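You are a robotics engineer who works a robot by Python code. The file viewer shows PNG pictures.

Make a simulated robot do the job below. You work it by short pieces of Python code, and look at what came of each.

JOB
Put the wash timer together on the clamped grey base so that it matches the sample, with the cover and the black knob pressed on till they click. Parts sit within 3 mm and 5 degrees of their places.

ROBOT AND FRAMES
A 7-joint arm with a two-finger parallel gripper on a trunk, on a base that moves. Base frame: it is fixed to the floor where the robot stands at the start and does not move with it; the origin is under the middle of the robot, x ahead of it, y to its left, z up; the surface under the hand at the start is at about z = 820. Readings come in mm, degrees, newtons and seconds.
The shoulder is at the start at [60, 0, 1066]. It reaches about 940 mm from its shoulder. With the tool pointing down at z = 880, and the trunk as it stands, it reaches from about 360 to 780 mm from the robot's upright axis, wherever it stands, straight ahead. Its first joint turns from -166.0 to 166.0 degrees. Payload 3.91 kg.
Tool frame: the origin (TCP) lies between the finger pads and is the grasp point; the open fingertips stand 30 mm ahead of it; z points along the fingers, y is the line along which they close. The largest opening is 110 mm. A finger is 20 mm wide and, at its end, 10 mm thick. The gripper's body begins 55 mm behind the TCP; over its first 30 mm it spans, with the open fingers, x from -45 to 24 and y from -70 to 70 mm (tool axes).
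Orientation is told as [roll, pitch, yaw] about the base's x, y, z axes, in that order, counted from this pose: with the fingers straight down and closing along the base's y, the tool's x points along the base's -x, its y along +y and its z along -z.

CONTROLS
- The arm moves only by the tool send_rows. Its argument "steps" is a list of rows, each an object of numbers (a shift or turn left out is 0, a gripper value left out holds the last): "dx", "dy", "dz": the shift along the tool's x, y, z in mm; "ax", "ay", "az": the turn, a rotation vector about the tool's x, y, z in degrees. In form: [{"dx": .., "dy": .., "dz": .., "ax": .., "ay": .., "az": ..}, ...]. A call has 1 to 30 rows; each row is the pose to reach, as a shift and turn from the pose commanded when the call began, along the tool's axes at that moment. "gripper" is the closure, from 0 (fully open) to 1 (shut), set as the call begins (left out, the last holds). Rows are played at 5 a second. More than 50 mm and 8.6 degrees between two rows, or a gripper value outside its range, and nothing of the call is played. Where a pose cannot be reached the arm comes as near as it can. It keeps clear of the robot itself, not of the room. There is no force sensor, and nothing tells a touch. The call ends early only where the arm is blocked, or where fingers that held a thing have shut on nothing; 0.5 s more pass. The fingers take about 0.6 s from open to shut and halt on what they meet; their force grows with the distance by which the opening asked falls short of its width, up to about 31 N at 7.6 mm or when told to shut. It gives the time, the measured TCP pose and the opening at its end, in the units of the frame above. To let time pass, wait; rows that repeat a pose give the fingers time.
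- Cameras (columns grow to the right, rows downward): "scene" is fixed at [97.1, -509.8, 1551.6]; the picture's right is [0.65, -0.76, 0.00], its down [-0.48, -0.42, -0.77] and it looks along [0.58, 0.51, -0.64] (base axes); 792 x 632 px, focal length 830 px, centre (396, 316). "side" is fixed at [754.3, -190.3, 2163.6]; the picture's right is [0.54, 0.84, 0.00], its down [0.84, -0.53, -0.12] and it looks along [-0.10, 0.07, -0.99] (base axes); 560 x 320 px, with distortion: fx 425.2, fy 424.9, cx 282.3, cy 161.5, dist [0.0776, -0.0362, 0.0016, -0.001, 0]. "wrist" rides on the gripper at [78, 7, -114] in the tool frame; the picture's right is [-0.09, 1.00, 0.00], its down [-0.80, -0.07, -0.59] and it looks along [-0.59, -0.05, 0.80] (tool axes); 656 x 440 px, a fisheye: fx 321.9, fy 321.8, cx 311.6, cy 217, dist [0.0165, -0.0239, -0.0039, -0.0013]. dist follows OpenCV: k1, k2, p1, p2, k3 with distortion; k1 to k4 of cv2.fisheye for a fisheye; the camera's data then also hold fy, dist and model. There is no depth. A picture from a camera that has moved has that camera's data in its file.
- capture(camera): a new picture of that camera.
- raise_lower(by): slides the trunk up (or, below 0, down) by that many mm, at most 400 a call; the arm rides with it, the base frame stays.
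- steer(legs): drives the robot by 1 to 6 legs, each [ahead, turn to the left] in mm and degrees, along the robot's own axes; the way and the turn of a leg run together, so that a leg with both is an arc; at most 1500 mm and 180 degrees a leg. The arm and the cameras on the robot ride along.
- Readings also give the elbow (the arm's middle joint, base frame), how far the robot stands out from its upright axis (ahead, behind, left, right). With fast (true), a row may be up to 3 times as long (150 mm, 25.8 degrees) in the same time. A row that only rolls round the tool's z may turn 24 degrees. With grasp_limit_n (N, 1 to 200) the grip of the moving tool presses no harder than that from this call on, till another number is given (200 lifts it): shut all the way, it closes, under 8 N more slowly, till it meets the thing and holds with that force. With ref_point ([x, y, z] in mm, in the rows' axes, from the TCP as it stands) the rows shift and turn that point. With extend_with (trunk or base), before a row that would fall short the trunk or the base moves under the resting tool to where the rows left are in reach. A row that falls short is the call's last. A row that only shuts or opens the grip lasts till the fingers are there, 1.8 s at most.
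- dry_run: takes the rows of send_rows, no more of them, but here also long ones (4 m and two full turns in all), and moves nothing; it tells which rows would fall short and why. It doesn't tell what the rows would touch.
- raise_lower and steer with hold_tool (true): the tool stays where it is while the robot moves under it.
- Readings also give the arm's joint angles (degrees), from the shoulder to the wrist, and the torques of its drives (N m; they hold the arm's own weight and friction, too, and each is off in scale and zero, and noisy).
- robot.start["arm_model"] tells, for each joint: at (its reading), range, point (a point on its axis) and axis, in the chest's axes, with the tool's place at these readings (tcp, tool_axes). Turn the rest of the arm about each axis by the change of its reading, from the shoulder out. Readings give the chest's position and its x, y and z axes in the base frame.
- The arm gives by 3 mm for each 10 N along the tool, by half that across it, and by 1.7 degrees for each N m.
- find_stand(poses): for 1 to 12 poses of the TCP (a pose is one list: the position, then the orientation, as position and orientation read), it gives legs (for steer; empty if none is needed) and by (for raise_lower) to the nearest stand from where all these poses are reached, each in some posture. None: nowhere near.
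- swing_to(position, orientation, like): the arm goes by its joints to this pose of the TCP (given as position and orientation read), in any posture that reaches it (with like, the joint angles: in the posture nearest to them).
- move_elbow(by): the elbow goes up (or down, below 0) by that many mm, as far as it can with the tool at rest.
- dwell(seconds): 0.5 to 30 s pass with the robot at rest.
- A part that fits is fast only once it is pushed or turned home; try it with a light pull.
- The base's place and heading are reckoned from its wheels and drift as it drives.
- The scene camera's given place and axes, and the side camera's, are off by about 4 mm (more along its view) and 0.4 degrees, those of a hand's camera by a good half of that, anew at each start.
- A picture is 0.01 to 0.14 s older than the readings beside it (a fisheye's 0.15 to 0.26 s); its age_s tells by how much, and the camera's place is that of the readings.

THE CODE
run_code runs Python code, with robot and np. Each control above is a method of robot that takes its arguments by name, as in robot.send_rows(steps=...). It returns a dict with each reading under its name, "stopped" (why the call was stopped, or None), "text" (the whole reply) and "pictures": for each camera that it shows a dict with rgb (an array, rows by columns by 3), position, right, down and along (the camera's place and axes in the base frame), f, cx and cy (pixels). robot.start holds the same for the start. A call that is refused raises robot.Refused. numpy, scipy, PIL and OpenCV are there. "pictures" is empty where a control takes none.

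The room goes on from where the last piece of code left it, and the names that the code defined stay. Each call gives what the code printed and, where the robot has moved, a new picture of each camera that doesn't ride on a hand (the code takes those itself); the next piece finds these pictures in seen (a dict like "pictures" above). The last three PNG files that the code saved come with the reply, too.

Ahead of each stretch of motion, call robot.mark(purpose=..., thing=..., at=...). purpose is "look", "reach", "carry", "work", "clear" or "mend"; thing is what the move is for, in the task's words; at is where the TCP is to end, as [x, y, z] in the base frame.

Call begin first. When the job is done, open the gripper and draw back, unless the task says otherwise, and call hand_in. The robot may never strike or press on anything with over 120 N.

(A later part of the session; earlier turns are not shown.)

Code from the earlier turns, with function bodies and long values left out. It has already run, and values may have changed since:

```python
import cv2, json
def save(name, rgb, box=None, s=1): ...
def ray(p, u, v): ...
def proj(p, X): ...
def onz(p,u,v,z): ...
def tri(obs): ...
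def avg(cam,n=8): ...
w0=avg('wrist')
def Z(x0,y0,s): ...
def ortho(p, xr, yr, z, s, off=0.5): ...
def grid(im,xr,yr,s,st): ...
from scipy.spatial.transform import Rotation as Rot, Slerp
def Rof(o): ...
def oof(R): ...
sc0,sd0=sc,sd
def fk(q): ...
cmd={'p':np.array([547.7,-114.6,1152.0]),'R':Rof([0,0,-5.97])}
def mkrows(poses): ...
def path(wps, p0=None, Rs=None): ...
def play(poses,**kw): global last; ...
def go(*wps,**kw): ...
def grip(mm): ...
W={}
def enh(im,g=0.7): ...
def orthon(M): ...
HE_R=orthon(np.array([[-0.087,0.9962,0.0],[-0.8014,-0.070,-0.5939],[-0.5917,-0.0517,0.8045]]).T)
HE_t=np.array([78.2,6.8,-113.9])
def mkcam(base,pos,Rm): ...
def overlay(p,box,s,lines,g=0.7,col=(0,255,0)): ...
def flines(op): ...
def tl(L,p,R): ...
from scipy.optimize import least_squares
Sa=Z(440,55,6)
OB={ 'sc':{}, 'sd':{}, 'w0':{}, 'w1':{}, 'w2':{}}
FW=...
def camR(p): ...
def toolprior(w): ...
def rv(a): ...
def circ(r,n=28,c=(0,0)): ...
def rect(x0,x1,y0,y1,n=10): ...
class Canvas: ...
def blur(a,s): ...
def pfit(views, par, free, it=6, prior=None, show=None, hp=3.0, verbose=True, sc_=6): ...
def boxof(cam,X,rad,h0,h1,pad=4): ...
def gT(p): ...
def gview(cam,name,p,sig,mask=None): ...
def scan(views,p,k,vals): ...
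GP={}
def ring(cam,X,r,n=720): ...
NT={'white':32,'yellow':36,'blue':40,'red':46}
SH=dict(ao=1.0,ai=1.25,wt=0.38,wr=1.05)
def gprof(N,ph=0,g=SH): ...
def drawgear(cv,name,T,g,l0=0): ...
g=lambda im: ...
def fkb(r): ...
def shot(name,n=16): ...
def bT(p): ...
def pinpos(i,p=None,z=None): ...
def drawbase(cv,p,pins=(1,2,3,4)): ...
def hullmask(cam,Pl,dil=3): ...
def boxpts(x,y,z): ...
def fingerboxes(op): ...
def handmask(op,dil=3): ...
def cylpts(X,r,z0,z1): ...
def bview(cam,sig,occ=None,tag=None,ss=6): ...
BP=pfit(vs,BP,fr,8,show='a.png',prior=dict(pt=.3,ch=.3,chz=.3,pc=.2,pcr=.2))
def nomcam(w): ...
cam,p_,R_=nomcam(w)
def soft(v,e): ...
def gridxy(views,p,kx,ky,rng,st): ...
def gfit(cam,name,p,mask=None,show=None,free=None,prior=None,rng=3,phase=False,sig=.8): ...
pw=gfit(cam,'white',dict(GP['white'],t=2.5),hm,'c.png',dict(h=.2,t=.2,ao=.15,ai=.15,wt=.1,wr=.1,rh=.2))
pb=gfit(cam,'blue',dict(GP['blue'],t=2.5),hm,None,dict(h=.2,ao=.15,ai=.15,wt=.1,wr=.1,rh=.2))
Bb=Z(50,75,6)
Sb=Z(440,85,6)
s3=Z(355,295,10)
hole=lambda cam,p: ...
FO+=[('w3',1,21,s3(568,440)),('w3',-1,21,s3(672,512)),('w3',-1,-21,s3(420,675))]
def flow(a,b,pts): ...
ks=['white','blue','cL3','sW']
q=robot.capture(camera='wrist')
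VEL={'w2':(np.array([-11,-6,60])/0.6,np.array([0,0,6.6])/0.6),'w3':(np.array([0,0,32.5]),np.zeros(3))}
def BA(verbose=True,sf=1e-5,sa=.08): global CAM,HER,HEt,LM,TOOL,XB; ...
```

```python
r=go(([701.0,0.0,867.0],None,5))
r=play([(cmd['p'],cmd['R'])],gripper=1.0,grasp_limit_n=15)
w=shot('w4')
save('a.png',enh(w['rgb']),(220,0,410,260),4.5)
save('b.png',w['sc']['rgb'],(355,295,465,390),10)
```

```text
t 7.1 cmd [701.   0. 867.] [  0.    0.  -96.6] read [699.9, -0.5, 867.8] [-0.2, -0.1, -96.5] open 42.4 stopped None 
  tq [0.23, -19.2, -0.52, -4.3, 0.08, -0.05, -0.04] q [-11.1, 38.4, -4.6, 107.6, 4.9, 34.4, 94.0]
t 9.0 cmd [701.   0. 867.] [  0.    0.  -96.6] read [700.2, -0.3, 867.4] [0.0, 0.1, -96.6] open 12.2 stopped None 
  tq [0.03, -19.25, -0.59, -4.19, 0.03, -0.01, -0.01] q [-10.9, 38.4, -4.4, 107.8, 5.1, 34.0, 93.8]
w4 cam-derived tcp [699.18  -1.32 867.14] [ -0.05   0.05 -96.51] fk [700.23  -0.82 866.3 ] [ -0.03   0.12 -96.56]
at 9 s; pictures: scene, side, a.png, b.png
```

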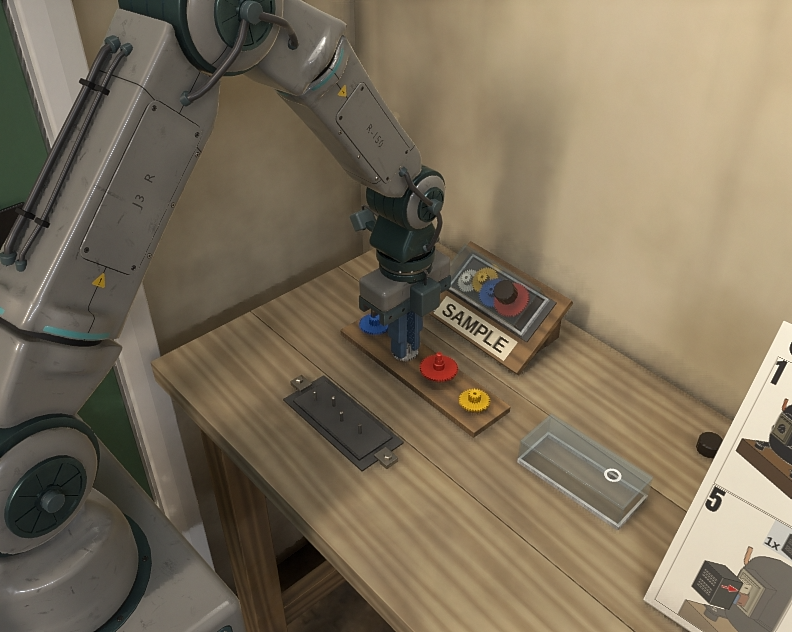

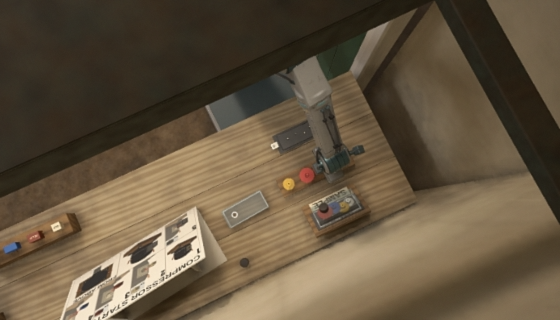

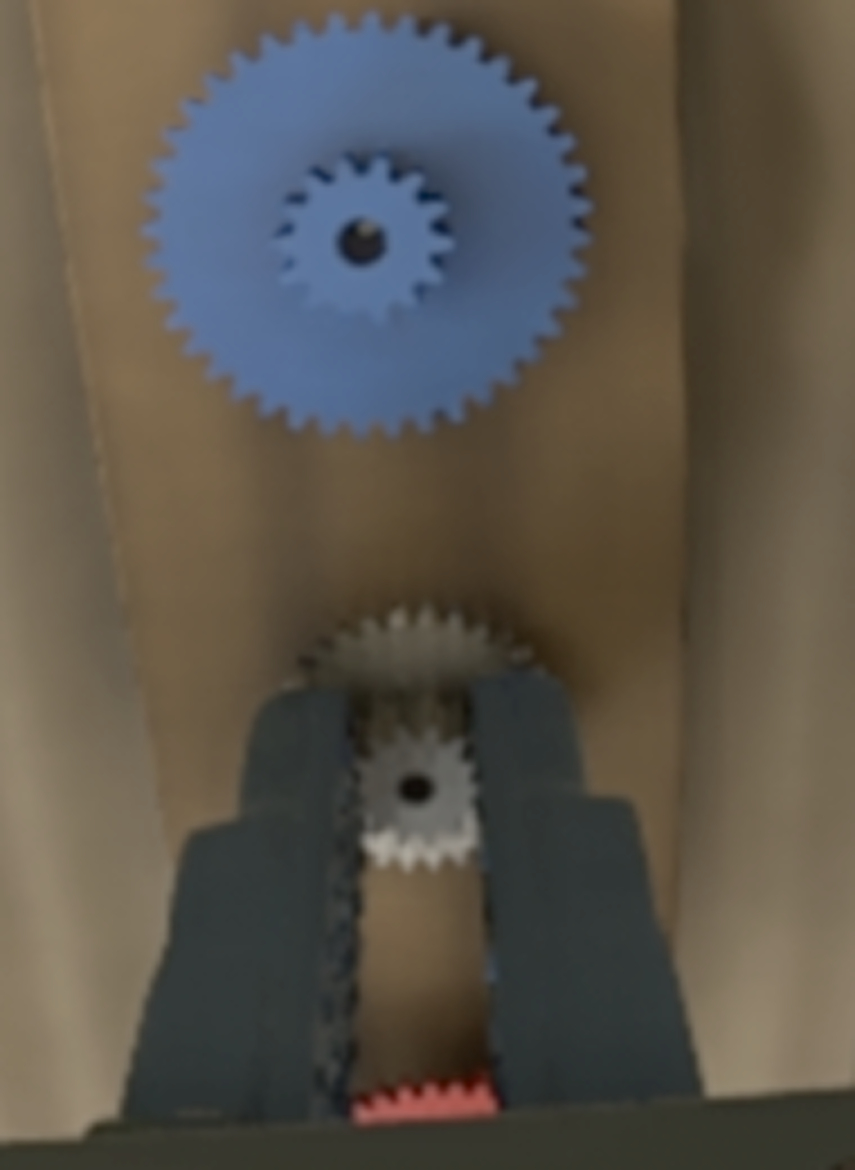

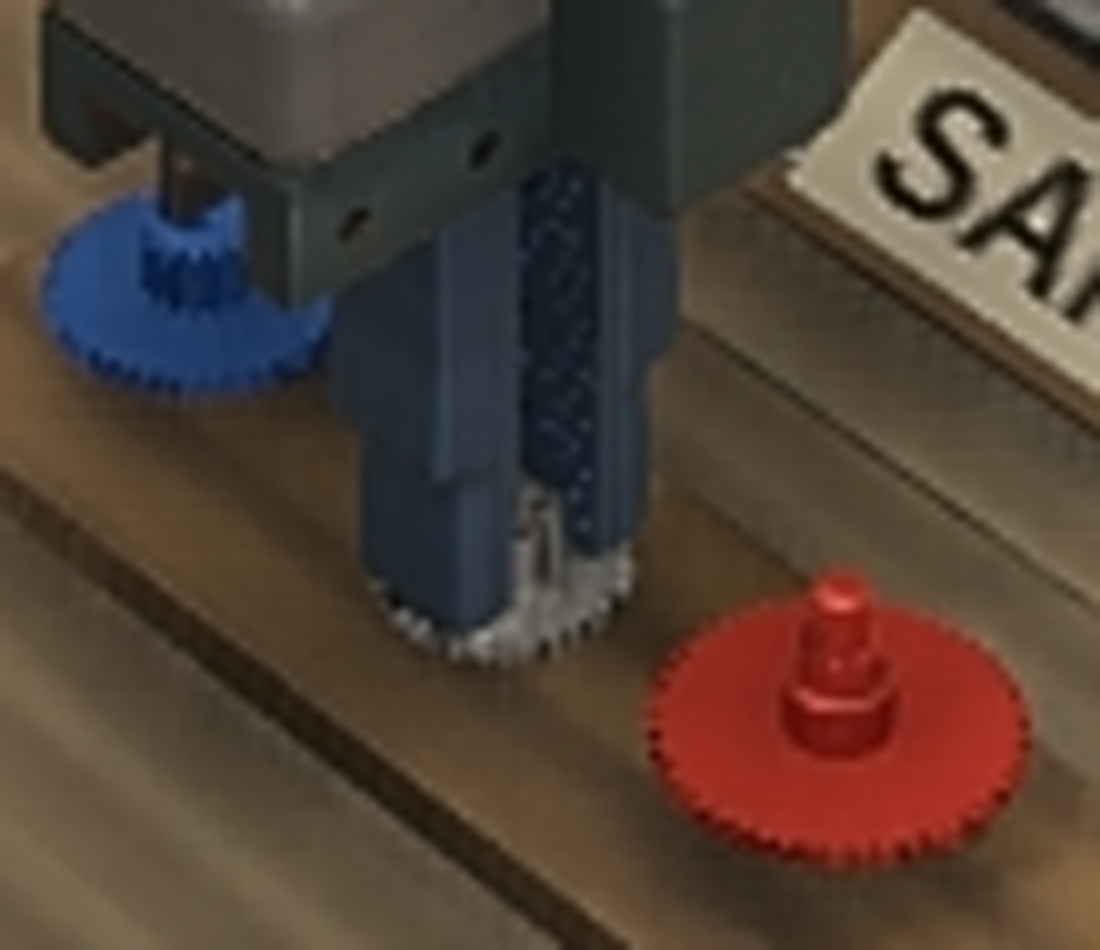

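```python
ks=[k for k in OB['w3'] if k!='white']
fl=flow(W['w3']['rgb'],W['w4']['rgb'],[np.array(OB['w3'][k])-.5 for k in ks])
OB['w4']={k:tuple(np.array(OB['w3'][k])+f) for k,f in zip(ks,fl)}
BA(False,sf=.003)
def wcam(w,p,R): return mkcam(dict(CAM['w3'],rgb=w['rgb']),p+R@HEt,R@HER)
def nomcam(w):
    p,R=toolprior(w); p=(2*p+w['fk'][0])/3
    return wcam(w,p,R),p,R
c=np.mean([LM[k] for k in('bNL','bFL','bFR','bNR')],0); BP.update(bx=c[0],by=c[1],bz=c[2]+.5,byaw=-7.2)
vs=[bview(CAM['w2'],.8,handmask(42)),bview(CAM['w4'],.8,handmask(13)),bview(CAM['sc'],.35),bview(CAM['w1'],.8)]
fr={k:.2 for k in BP if k not in('dx0','dy0')}; fr['byaw']=.15
BP=pfit(vs,BP,fr,10,show='a.png',prior=dict(pt=.3,ch=.3,chz=.3,pc=.2,pcr=.2),sc_=2.5); BP.pop('rms')
print([pinpos(i) for i in range(1,5)],[np.linalg.norm(pinpos(i)-pinpos(i+1)) for i in range(1,4)])
SH.update(ao=.9,ai=.9,wt=.45,wr=1.0)
for n,vv in (('white',['w2','w3','sc','w1']),('blue',['w2','w3','w4','sc']),('yellow',['sc','w1','w0']),('red',['w2','sc','w1'])):
    p=dict(GP[n],t=2.5,**SH); 
    if n!='red': p.update(x=LM[n][0],y=LM[n][1],z=LM[n][2]-10,h=10,rh=2.05)
    else: p.update(x=692.1,y=-62,z=850.1)
    vs=[gview(CAM[v],n,p,.35 if v=='sc' else .8) for v in vv]
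    p=pfit(vs,p,dict(x=.2,y=.2,z=.2,ph=.6,ao=.15,ai=.15,**({} if n=='red' else dict(h=.2,pp=1.5))),10); p.pop('rms'); GP[n]=p
pw=gfit(CAM['w4'],'white',GP['white'],~handmask(12.2,1),'b.png',rng=0)
p_,R_=TOOL['w4']; INH=R_.T@(gT(pw)[0]-p_); print('gear in tool',INH)
```

```text
cost 67.54057959181145 he [-1.57  0.   -0.89 -0.08 -0.2  -0.05] [0.48 0.36 0.6  0.14 0.16 0.11] sc [ 3.84  1.42 -6.25 -0.24 -0.31  0.25] sd [-0.52  0.52  4.46  0.15  0.    0.17] fing [ 0.95 -0.33] intr% [-0.34  0.02 -0.12 -0.06  0.03  0.04] lag 3.321518149646377
w0 [ 1.81  1.61 -0.53  0.02 -0.02 -0.03] [ 408.29  -63.52 1151.91] [ 0.   -0.01 -0.12]
w1 [-0.57  0.25  0.65 -0.04  0.   -0.14] [ 547.02 -113.96 1152.36] [-0.02 -0.01 -6.15]
w2 [ 0.13 -0.47  0.61  0.04  0.04 -0.02] [700.08  -0.13 925.48] [ -0.15  -0.17 -96.59]
w3 [-0.27  0.99 -0.71  0.02  0.02  0.06] [699.99   0.84 864.81] [ -0.13  -0.2  -96.5 ]
w4 [ 0.12 -0.29  0.   -0.03 -0.04 -0.01] [699.99  -1.11 866.95] [ -0.01   0.02 -96.53]
blue [707.39  58.82 855.21] {'sc': 0.0, 'sd': 0.2, 'w2': 0.3, 'w3': 0.1, 'w4': 0.3}
pin1 [566.61  29.27 841.64] {'sc': 0.2, 'sd': 0.3, 'w0': 0.4, 'w1': 0.3, 'w2': 0.4, 'w3': 0.1, 'w4': 0.1}
pin4 [562.93 -48.24 842.09] {'sc': 0.1, 'sd': 0.4, 'w0': 0.3, 'w1': 0.2, 'w2': 0.2}
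white [699.79  -0.38 845.05] {'sc': 0.1, 'sd': 0.1, 'w0': 0.1, 'w1': 0.3, 'w2': 0.1, 'w3': 0.0}
rms [4.2, 5.43, 8.59, 4.14] bx=567.37(0.01,0.00) by=-13.65(0.01,-0.00) bz=822.99(0.03,0.00) byaw=-7.24(0.01,0.00) hw=31.75(0.02,0.01) hl=75.69(0.03,0.01) pt=2.32(0.04,-0.02) dw=26.48(0.03,-0.01) dl=63.89(0.03,-0.00) dh=4.95(0.06,0.00) ch=2.77(0.03,-0.00) cw=8.87(0.01,-0.00) c0=69.83(0.02,-0.00) c1=91.44(0.02,0.00) cz=4.07(0.04,0.01) pr=1.78(0.03,0.00) ph_=15.26(0.08,0.00) pc=1.26(0.10,-0.01) u1=-5.98(0.07,-0.00) v1=42.72(0.06,0.01) u2=4.94(0.08,0.02) v2=20.37(0.06,0.02) u3=-3.71(0.07,0.00) v3=-5.17(0.06,0.00) u4=-0.00(0.08,0.01) v4=-34.86(0.09,0.01) chz=3.61(0.04,0.02) pcr=0.76(0.05,0.00)
[array([566.82,  29.48, 843.19]), array([574.84,   5.93, 843.19]), array([563.04, -18.31, 843.19]), array([562.98, -48.23, 843.19])] [np.float64(24.87744762402221), np.float64(26.961416371218608), np.float64(29.918784089393444)]
rms [3.73, 3.52, 8.81, 5.04] x=699.75(0.01,0.00) y=-0.47(0.01,-0.00) z=834.89(0.03,-0.00) ph=7.44(0.03,-0.00) ao=0.73(0.01,0.00) ai=1.05(0.01,-0.00) h=9.91(0.03,0.00) pp=6.15(0.12,0.00)
rms [2.41, 2.37, 2.79, 7.34] x=707.39(0.00,-0.00) y=58.81(0.01,-0.00) z=844.71(0.04,-0.02) ph=4.58(0.01,0.00) ao=0.65(0.01,0.00) ai=1.02(0.01,-0.00) h=10.03(0.05,0.00) pp=9.44(0.05,-0.00)
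rms [9.14, 4.59, 5.03] x=684.07(0.07,0.01) y=-123.35(0.04,0.01) z=840.05(0.09,-0.02) ph=5.84(0.18,0.03) ao=0.68(0.05,0.00) ai=0.93(0.05,0.00) h=9.95(0.10,-0.01) pp=7.27(0.61,-0.02)
rms [4.09, 9.62, 4.06] x=691.95(0.03,0.00) y=-61.91(0.04,0.01) z=849.87(0.05,-0.05) ph=5.76(0.10,0.33) ao=0.73(0.05,0.03) ai=1.29(0.05,0.01)
rms [4.91] x=700.10(0.03,0.00) y=-0.54(0.04,-0.00) ph=7.28(0.15,0.00) pp=7.25(0.69,-0.02)
gear in tool [ 0.56  0.04 32.06]
at 9 s; pictures: a.png, b.png
```

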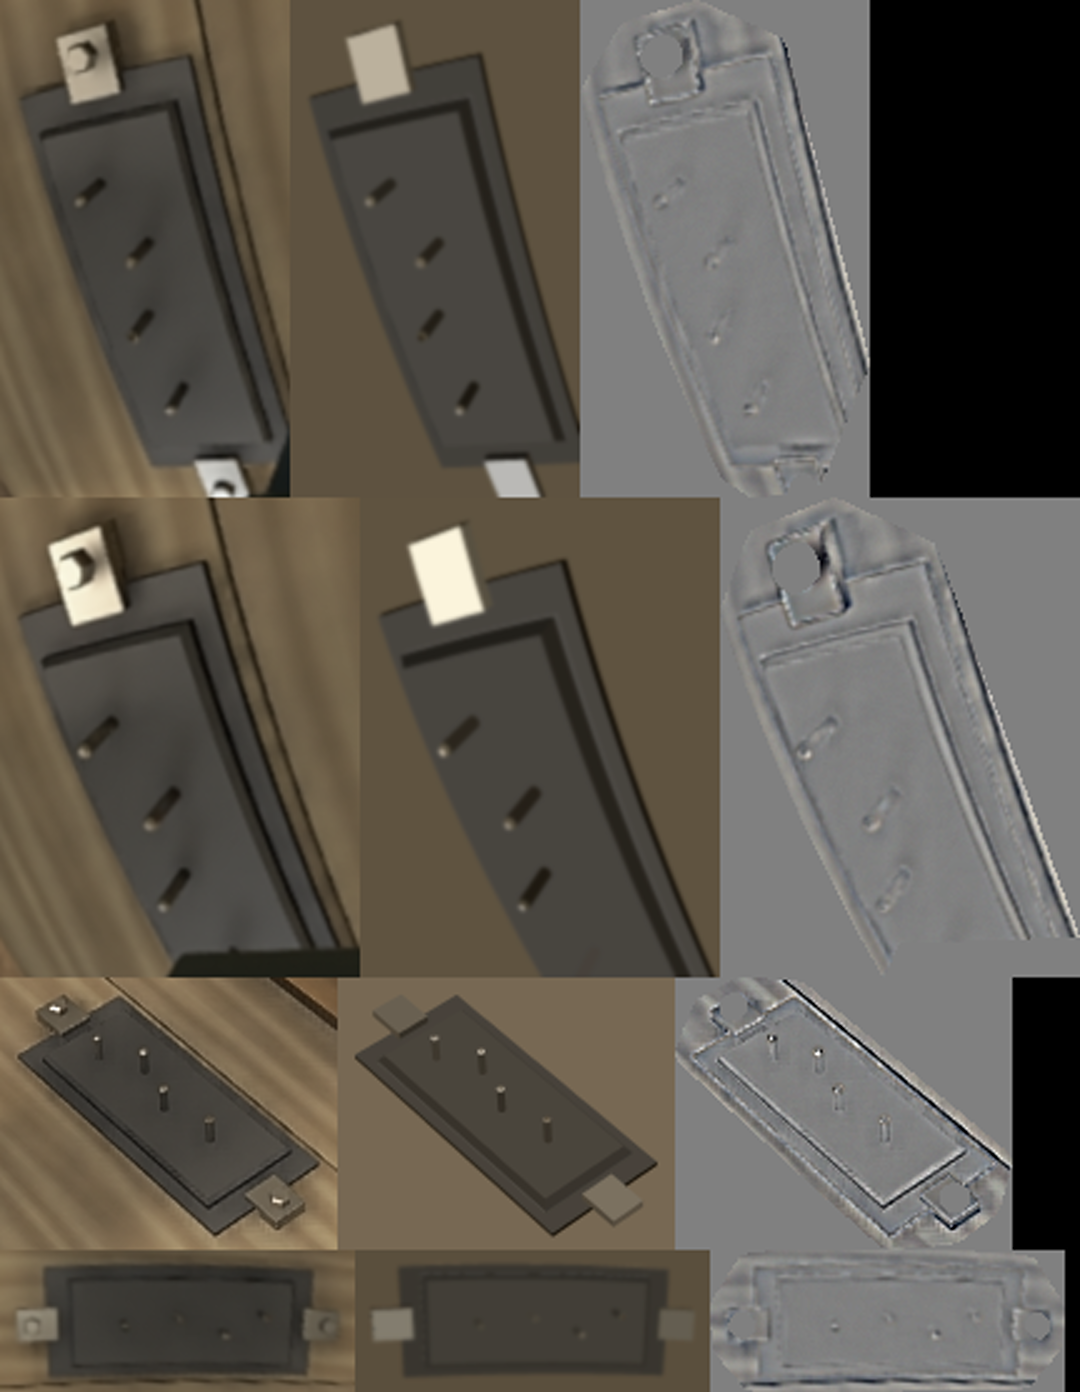

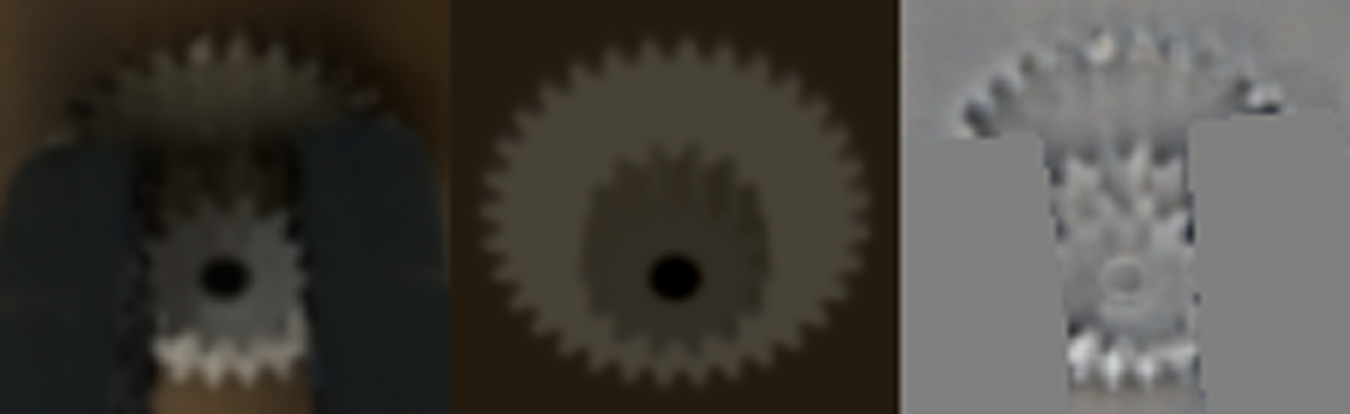

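```python
from scipy.interpolate import splprep, splev
def arc(p1,ztop,o=None,v0=(),v1=(),step=28,up=10,dn=8,sa=8.0):
    """straight up by the heights v0, a rounded arch to above p1, then down by the heights v1 (above p1)"""
    p0=cmd['p']; Ra=cmd['R']; Rb=Ra if o is None else Rof(o); p1=np.array(p1,float); ez=np.array([0,0,1.])
    out=[(p0+ez*h,Ra) for h in v0]; a=out[-1][0] if v0 else p0; b=p1+ez*(v1[0] if v1 else 0)
    c1=np.r_[a[:2],ztop]; c2=np.r_[b[:2],ztop]
    t=np.linspace(0,1,200)[:,None]; B=lambda t:(1-t)**3*a+3*(1-t)**2*t*c1+3*(1-t)*t**2*c2+t**3*b
    vmax=np.linalg.norm(np.diff(B(t),axis=0),axis=1).max()*199; w=Rot.from_matrix(Ra.T@Rb).as_rotvec()
    n=int(np.ceil(max(vmax/step,np.degrees(np.linalg.norm(w))/sa,3)))
    out+=[(B(i/n),Ra@Rot.from_rotvec(w*i/n).as_matrix()) for i in range(1,n+1)]
    out+=[(p1+ez*h,Rb) for h in v1[1:]]
    return out
robot.mark(purpose='carry',thing='white gear',at=[567,29,866])
ps=arc([567.7,30.0,884.5],908,None,(4,11,19,26),(11,4,1,0,0,0),step=36); print(len(ps))
r=play(ps)
w=shot('w5')
save('a.png',enh(w['rgb']),(200,0,440,260),4.5)
save('b.png',w['sc']['rgb'],(275,340,415,480),8)
```

```text
15
t 12.1 cmd [567.7  30.  884.5] [  0.    0.  -96.6] read [565.4, 30.6, 884.2] [0.1, 0.1, -96.6] open 11.6 stopped None 
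  tq [0.13, -13.8, -0.3, -3.25, 0.07, 0.03, -0.02] q [-17.7, 24.2, -5.4, 133.1, 5.8, 22.8, 98.0]
w5 cam-derived tcp [566.15  29.46 883.98] [ -0.01   0.09 -96.53] fk [566.52  29.52 884.44] [  0.09   0.06 -96.55]
at 12 s; pictures: scene, side, a.png, b.png
```

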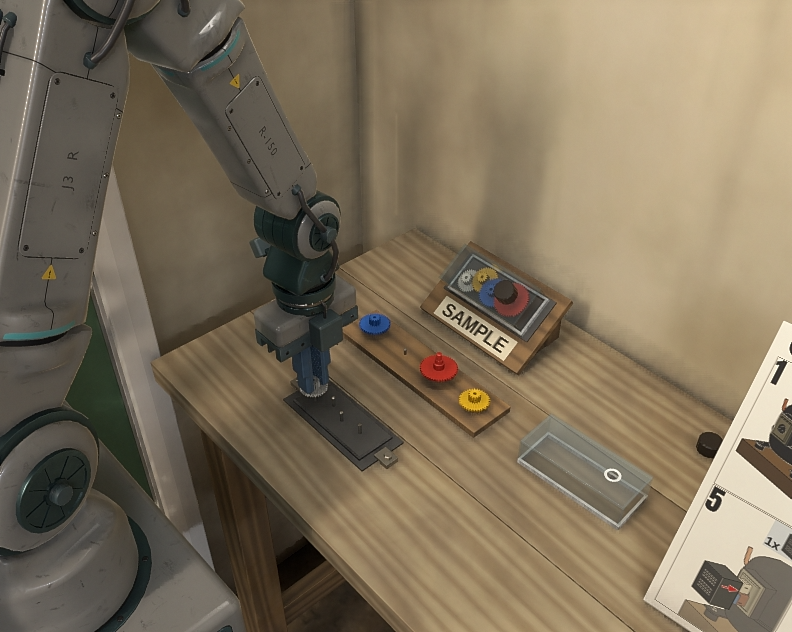

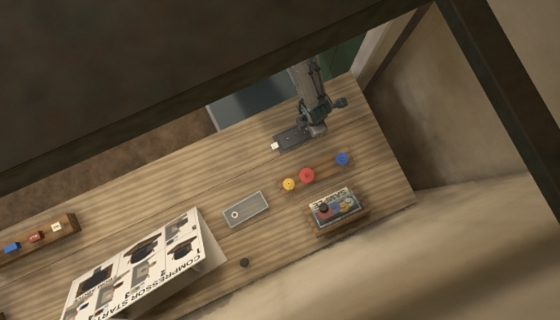

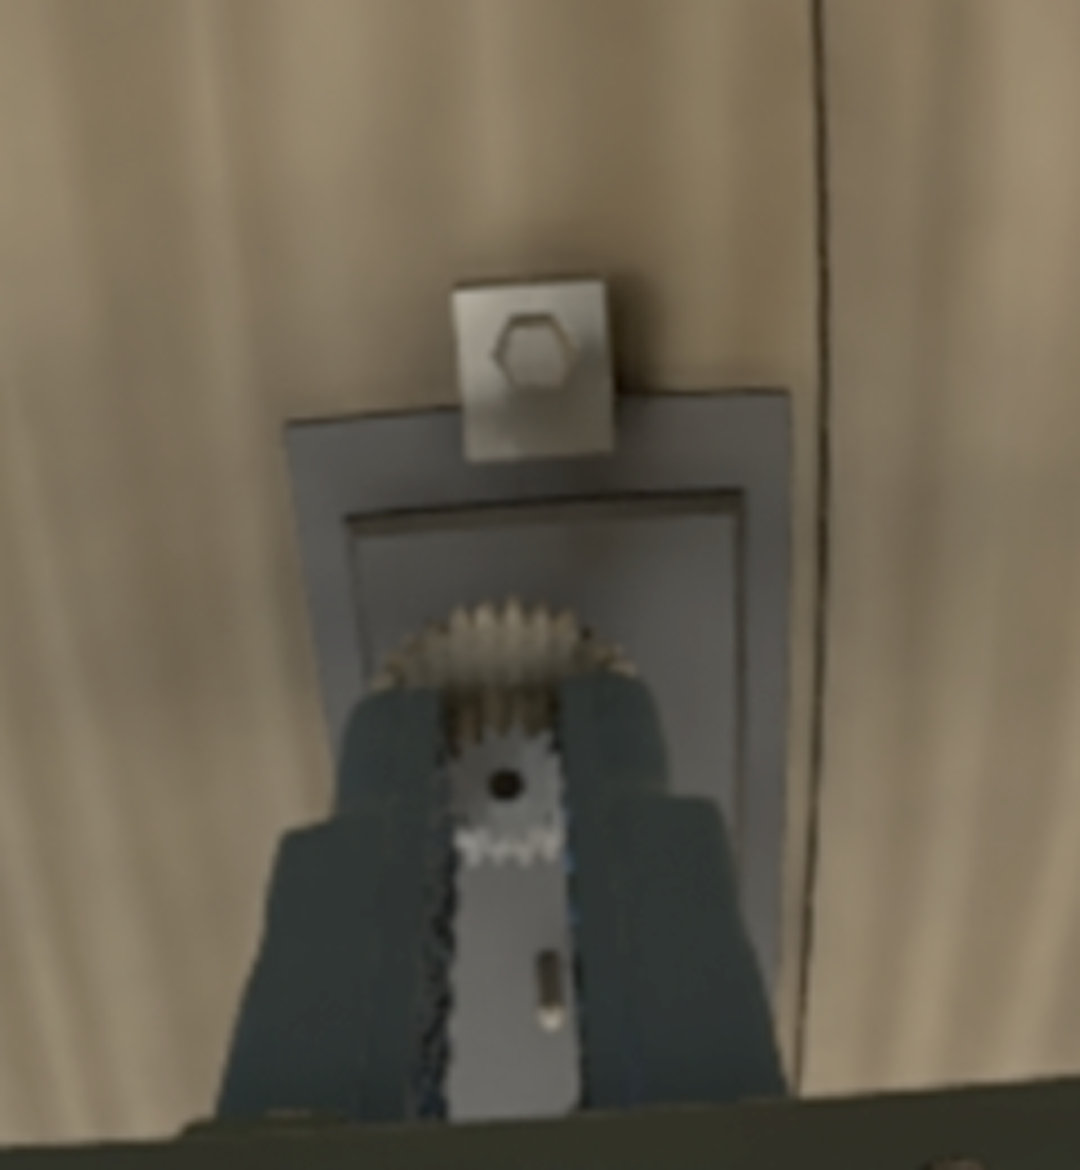

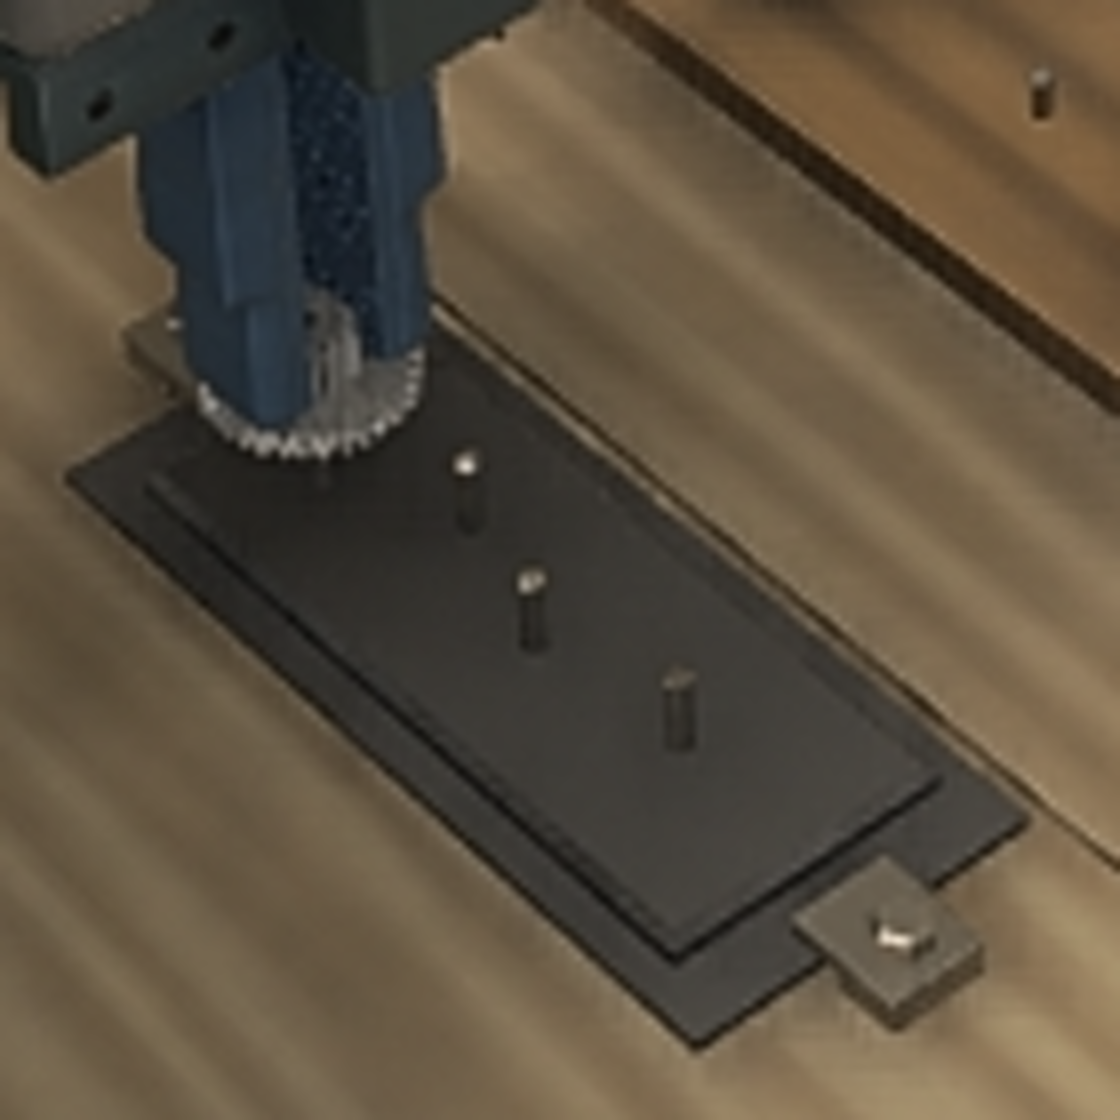

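```python
SH.update(ao=.72,ai=1.02)
PLACED={}
def occl(cam,extra=(),dil=3):
    L=list(extra)
    for n,p in PLACED.items():
        X=gT(p)[0]; L+=[cylpts(X,NT[n]/2+1,-3,0),cylpts(X,8,0,23 if n=='red' else 10),cylpts(X,6,828-X[2],0)]
    return hullmask(cam,L,dil)
def locate(w,extra=(),show=None,occ0=None):
    cam,p_,R_=nomcam(w)
    occ=handmask(w['open'])|occl(cam,extra)
    if occ0 is not None: occ|=occ0
    v=bview(cam,.8,occ,'k'); par=dict(BP,k_x=0,k_y=0,k_z=0,k_a=0,k_b=0,k_c=0)
    par=pfit([soft(v,1.5)],par,dict(k_x=.2,k_y=.2),4,verbose=False)
    par=pfit([v],par,dict(k_x=.2,k_y=.2,k_z=.2,k_a=.05,k_b=.05,k_c=.1),8,prior=dict(k_z=(0,.1),k_a=(0,.01),k_b=(0,.01),k_c=(0,.02)),show=show)
    pos=cam['position']+[par['k_x'],par['k_y'],par['k_z']]; Rc=rv([par['k_a'],par['k_b'],par['k_c']])@camR(cam)
    R2=Rc@HER.T; p2=pos-R2@HEt; w['cam']=wcam(w,p2,R2); w['T']=(p2,R2); print('tool',p2,oof(R2),'minus cmd',p2-w['cp'])
    return w['cam'],p2,R2
def scmask(p,R,op,dil=1):
    return hullmask(CAM['sc'],[b@R.T+p for b in fingerboxes(op)+[boxpts((-45,24),(-70,70),(-50,-100))]],dil)
def held(w,name,g0,inh,show=None,phase=False,tilt=True):
    cam=w['cam']; p_,R_=w['T']; X=p_+R_@inh; p=dict(g0,x=X[0],y=X[1],z=X[2],tx=0,ty=0)
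    hm=~handmask(w['open'],1); p=gfit(cam,name,p,hm,None,rng=0,phase=phase)
    cs=dict(CAM['sc'],rgb=w['sc']['rgb']); vs=[gview(cam,name,p,.8,hm),gview(cs,name,p,.35,~scmask(p_,R_,w['open']))]
    print('scene only:',end=' '); pfit(vs[1:],p,dict(x=.2,y=.2),8)
    print('both:',end=' '); q=pfit(vs,p,dict(x=.2,y=.2,z=.2,ph=.6,**(dict(tx=.7,ty=.7) if tilt else {})),10,show=show,prior=dict(z=.3,tx=1,ty=1)); q.pop('rms')
    print('in tool',R_.T@(gT(p)[0]-p_),R_.T@(gT(q)[0]-p_))
    return p,q
_,p_,R_=nomcam(w); X=p_+R_@INH
locate(w,[cylpts(X,17,-6,10)],'a.png')
p,q=held(w,'white',pw,INH,'b.png'); print(pinpos(1))
print(flow(W['w4']['rgb'],w['rgb'],[(312,175)]))
```

```text
rms [5.07] k_x=0.65(0.04,0.00) k_y=-0.57(0.04,0.01) k_z=0.20(0.07,-0.01) k_a=-0.00(0.01,-0.00) k_b=0.00(0.01,0.00) k_c=0.00(0.02,0.00)
tool [566.67  29.28 884.42] [ -0.01   0.08 -96.53] minus cmd [-1.03 -0.72 -0.08]
rms [4.0] x=566.81(0.04,-0.01) y=30.37(0.05,-0.00) ph=8.10(0.19,-0.02) pp=9.64(0.78,0.06)
scene only: rms [8.74] x=566.42(0.08,-0.00) y=30.17(0.08,-0.00)
both: rms [4.0, 8.94] x=566.74(0.04,0.01) y=30.34(0.06,0.00) z=852.15(0.07,-0.01) ph=7.93(0.15,0.01) tx=0.57(0.35,0.06) ty=0.26(0.30,-0.02)
in tool [ 1.05  0.03 32.06] [ 1.01 -0.04 32.27]
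[566.82  29.48 843.19]
[[ 0.15 -0.12]]
at 12 s; pictures: a.png, b.png
```

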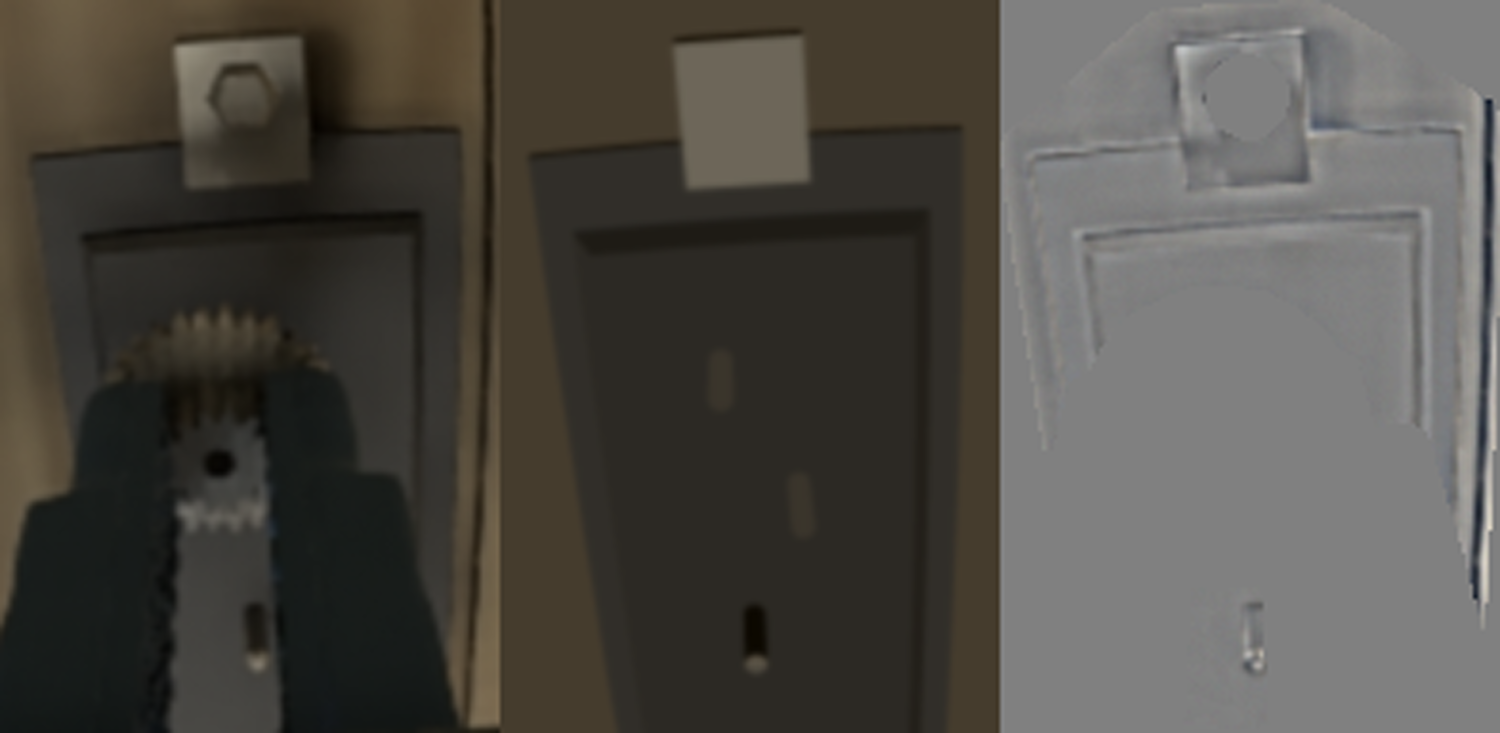

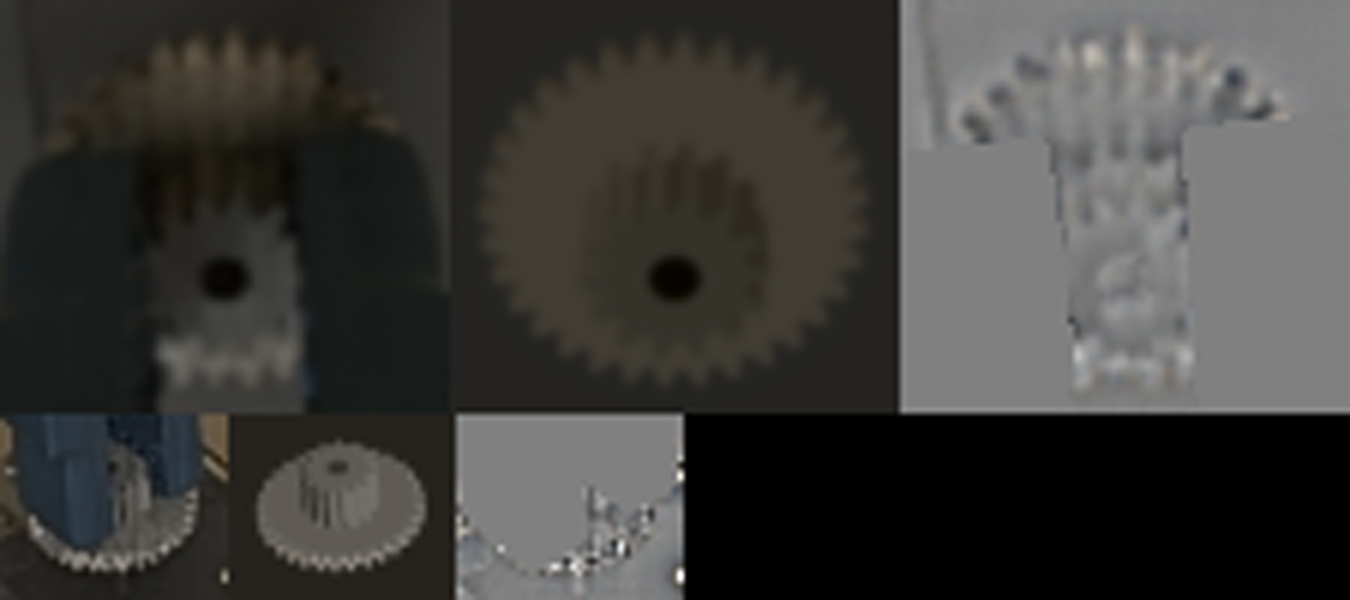

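```python
def zs(xy,zl,o=None):
    R=cmd['R'] if o is None else Rof(o)
    return [(np.array([xy[0],xy[1],z],float),R) for z in zl]
def zerr(r): return (r['position'][2]+2*fkb(r)[0][2])/3-cmd['p'][2]
xy=(567.8,29.25)
r=play(zs(xy,[883,881.5,880,878,876]))
print('zerr',zerr(r))
if zerr(r)<1.8:
    r=play(zs(xy,[872,868.5,866.3,866,866])); print('zerr',zerr(r))
w=shot('w6')
_,p_,R_=nomcam(w); X=p_+R_@INH
locate(w,[cylpts(X,17,-6,10)])
p,q=held(w,'white',p,INH)
save('a.png',enh(w['rgb']),(200,0,440,260),4)
save('b.png',w['sc']['rgb'],(275,340,415,480),7)
```

```text
t 13.4 cmd [567.8   29.25 876.  ] [  0.    0.  -96.6] read [567.0, 29.9, 878.0] [0.1, 0.1, -96.6] open 11.6 stopped None 
  tq [-0.28, -13.68, -0.04, -3.41, 0.14, -0.14, 0.01] q [-15.9, 25.3, -3.5, 133.0, 4.2, 21.6, 99.4]
zerr 1.6558760390083762
t 14.5 cmd [567.8   29.25 866.  ] [  0.    0.  -96.6] read [565.9, 29.6, 866.9] [0.3, -0.1, -96.5] open 11.6 stopped None 
  tq [-0.3, -14.83, 0.62, -2.52, 0.18, 0.23, -0.02] q [-16.0, 26.9, -3.4, 133.2, 4.4, 19.8, 99.3]
zerr 0.8686463566212979
w6 cam-derived tcp [566.22  28.51 867.73] [  0.18  -0.11 -96.5 ] fk [566.99  29.77 866.85] [  0.2    0.   -96.45]
rms [4.38] k_x=0.16(0.04,0.00) k_y=-0.33(0.03,0.01) k_z=-0.16(0.07,0.02) k_a=0.01(0.01,-0.00) k_b=0.00(0.01,-0.00) k_c=-0.03(0.02,-0.00)
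tool [566.49  28.99 866.99] [  0.18  -0.1  -96.53] minus cmd [-1.31 -0.26  0.99]
rms [4.93] x=566.74(0.04,0.00) y=29.93(0.05,-0.00) ph=7.88(0.15,0.02) pp=10.44(0.92,-0.05)
scene only: rms [12.31] x=566.31(0.19,-0.01) y=29.30(0.22,-0.01)
both: rms [4.86, 12.31] x=566.71(0.04,-0.00) y=29.77(0.08,-0.01) z=834.73(0.14,-0.02) ph=7.87(0.14,0.00) tx=0.62(0.40,0.04) ty=-0.97(0.49,-0.01)
in tool [ 1.03  0.05 32.06] [ 0.86  0.04 32.26]
at 15 s; pictures: scene, side, a.png, b.png
```

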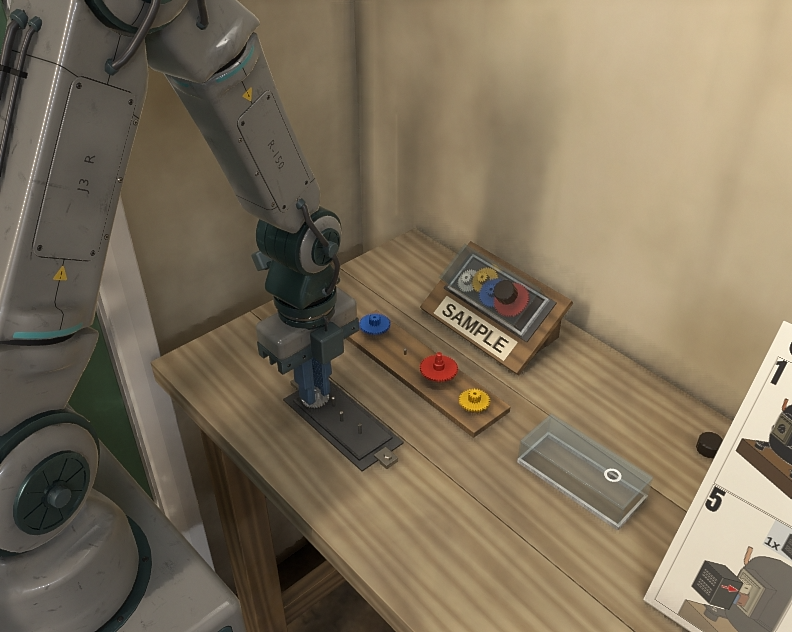

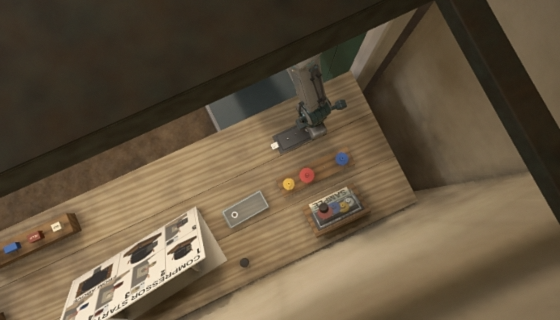

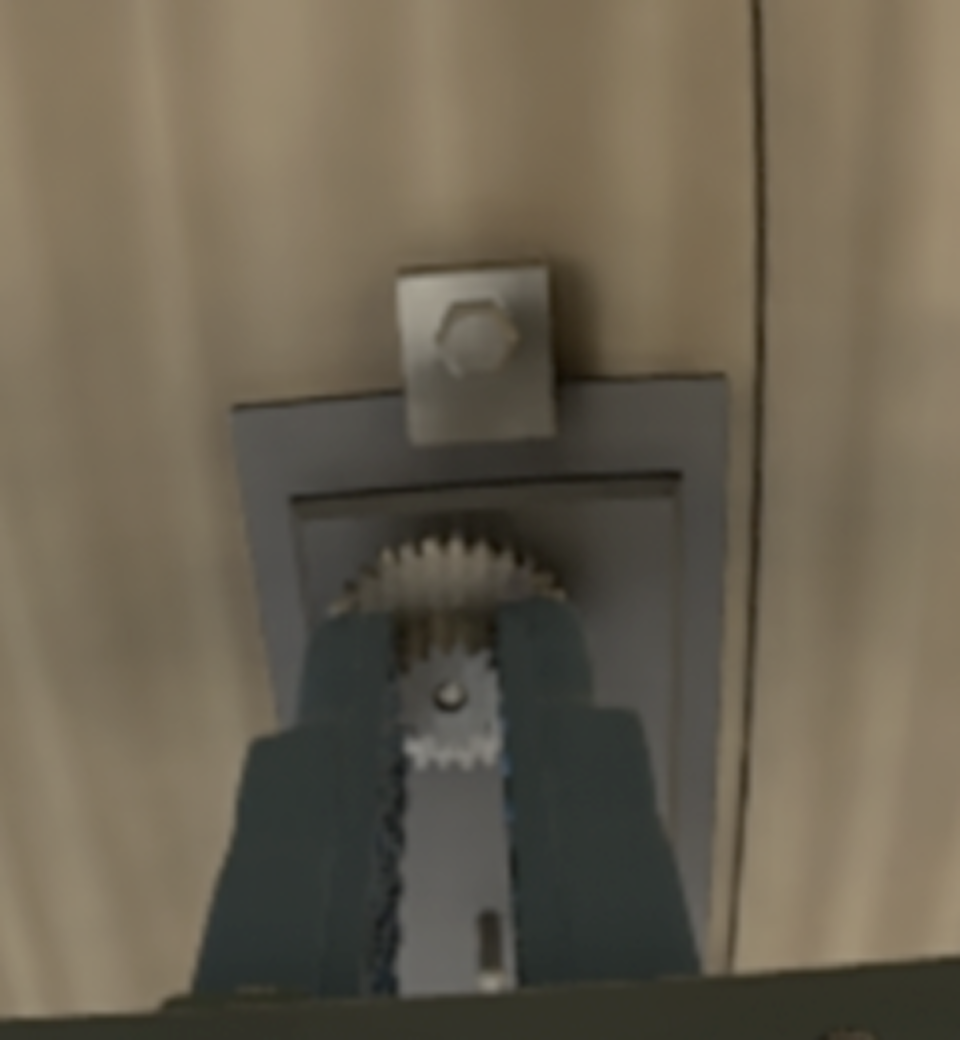

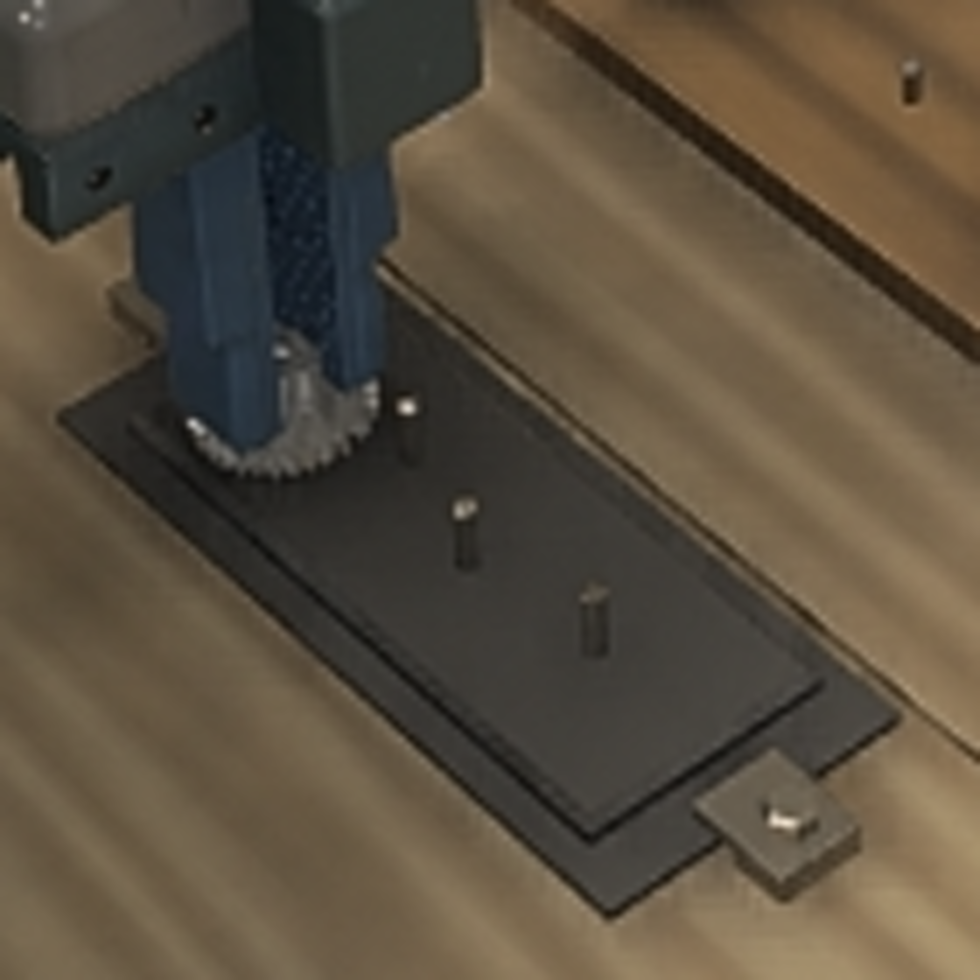

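```python
r=play(zs((567.9,29.0),[864.5]))
robot.mark(purpose='clear',thing='white gear',at=[567,29,885])
r=play(zs((567.9,29.0),[865,865.5,866]),gripper=grip(42))
w=shot('w7')
locate(w,[cylpts(X,17,-6,10)])
def placedfit(w,name,g0,i,zexp,show=None):
    P=pinpos(i); p_,R_=w['T']; g=dict(g0,x=P[0],y=P[1],z=zexp,tx=0,ty=0)
    p,q=held(w,name,g,R_.T@(gT(g)[0]-p_),show,phase=True); print('pin',P); return p,q
p,q=placedfit(w,'white',dict(p,pp=GP['white']['pp']),1,833.9,'c.png')
save('a.png',enh(w['rgb']),(200,60,440,260),4)
```

```text
t 15.0 cmd [567.9  29.  864.5] [  0.    0.  -96.6] read [565.5, 30.5, 865.6] [0.2, -0.1, -96.5] open 11.6 stopped None 
  tq [0.42, -14.3, 0.4, -2.89, 0.21, 0.06, -0.04] q [-15.9, 27.1, -3.3, 133.2, 4.5, 19.7, 99.2]
t 16.1 cmd [567.9  29.  866. ] [  0.    0.  -96.6] read [565.8, 30.4, 867.5] [0.2, -0.1, -96.5] open 41.4 stopped None 
  tq [0.32, -14.55, -0.21, -2.83, 0.05, -0.01, -0.03] q [-15.8, 26.9, -3.3, 133.3, 4.5, 19.8, 99.1]
w7 cam-derived tcp [565.32  27.34 867.18] [  0.09  -0.07 -96.6 ] fk [566.14  29.24 866.57] [  0.08   0.06 -96.45]
rms [3.37] k_x=0.73(0.03,0.01) k_y=0.70(0.03,0.04) k_z=-0.46(0.06,-0.03) k_a=0.00(0.01,-0.01) k_b=-0.00(0.01,0.00) k_c=-0.01(0.01,-0.00)
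tool [566.47  29.7  866.62] [  0.09  -0.07 -96.61] minus cmd [-1.43  0.7   0.62]
rms [3.8] x=566.62(0.01,0.00) y=30.08(0.01,0.00) ph=8.08(0.05,0.00) pp=9.29(0.18,0.01)
scene only: rms [12.11] x=566.33(0.11,0.04) y=29.24(0.11,0.01)
both: rms [3.77, 12.27] x=566.56(0.02,0.00) y=29.83(0.04,0.00) z=833.47(0.07,0.01) ph=8.02(0.05,-0.00) tx=-0.19(0.11,-0.01) ty=0.24(0.12,0.01)
in tool [ 0.43  0.05 32.72] [ 0.18  0.02 33.15]
pin [566.82  29.48 843.19]
at 16 s; pictures: scene, side, c.png, a.png
```

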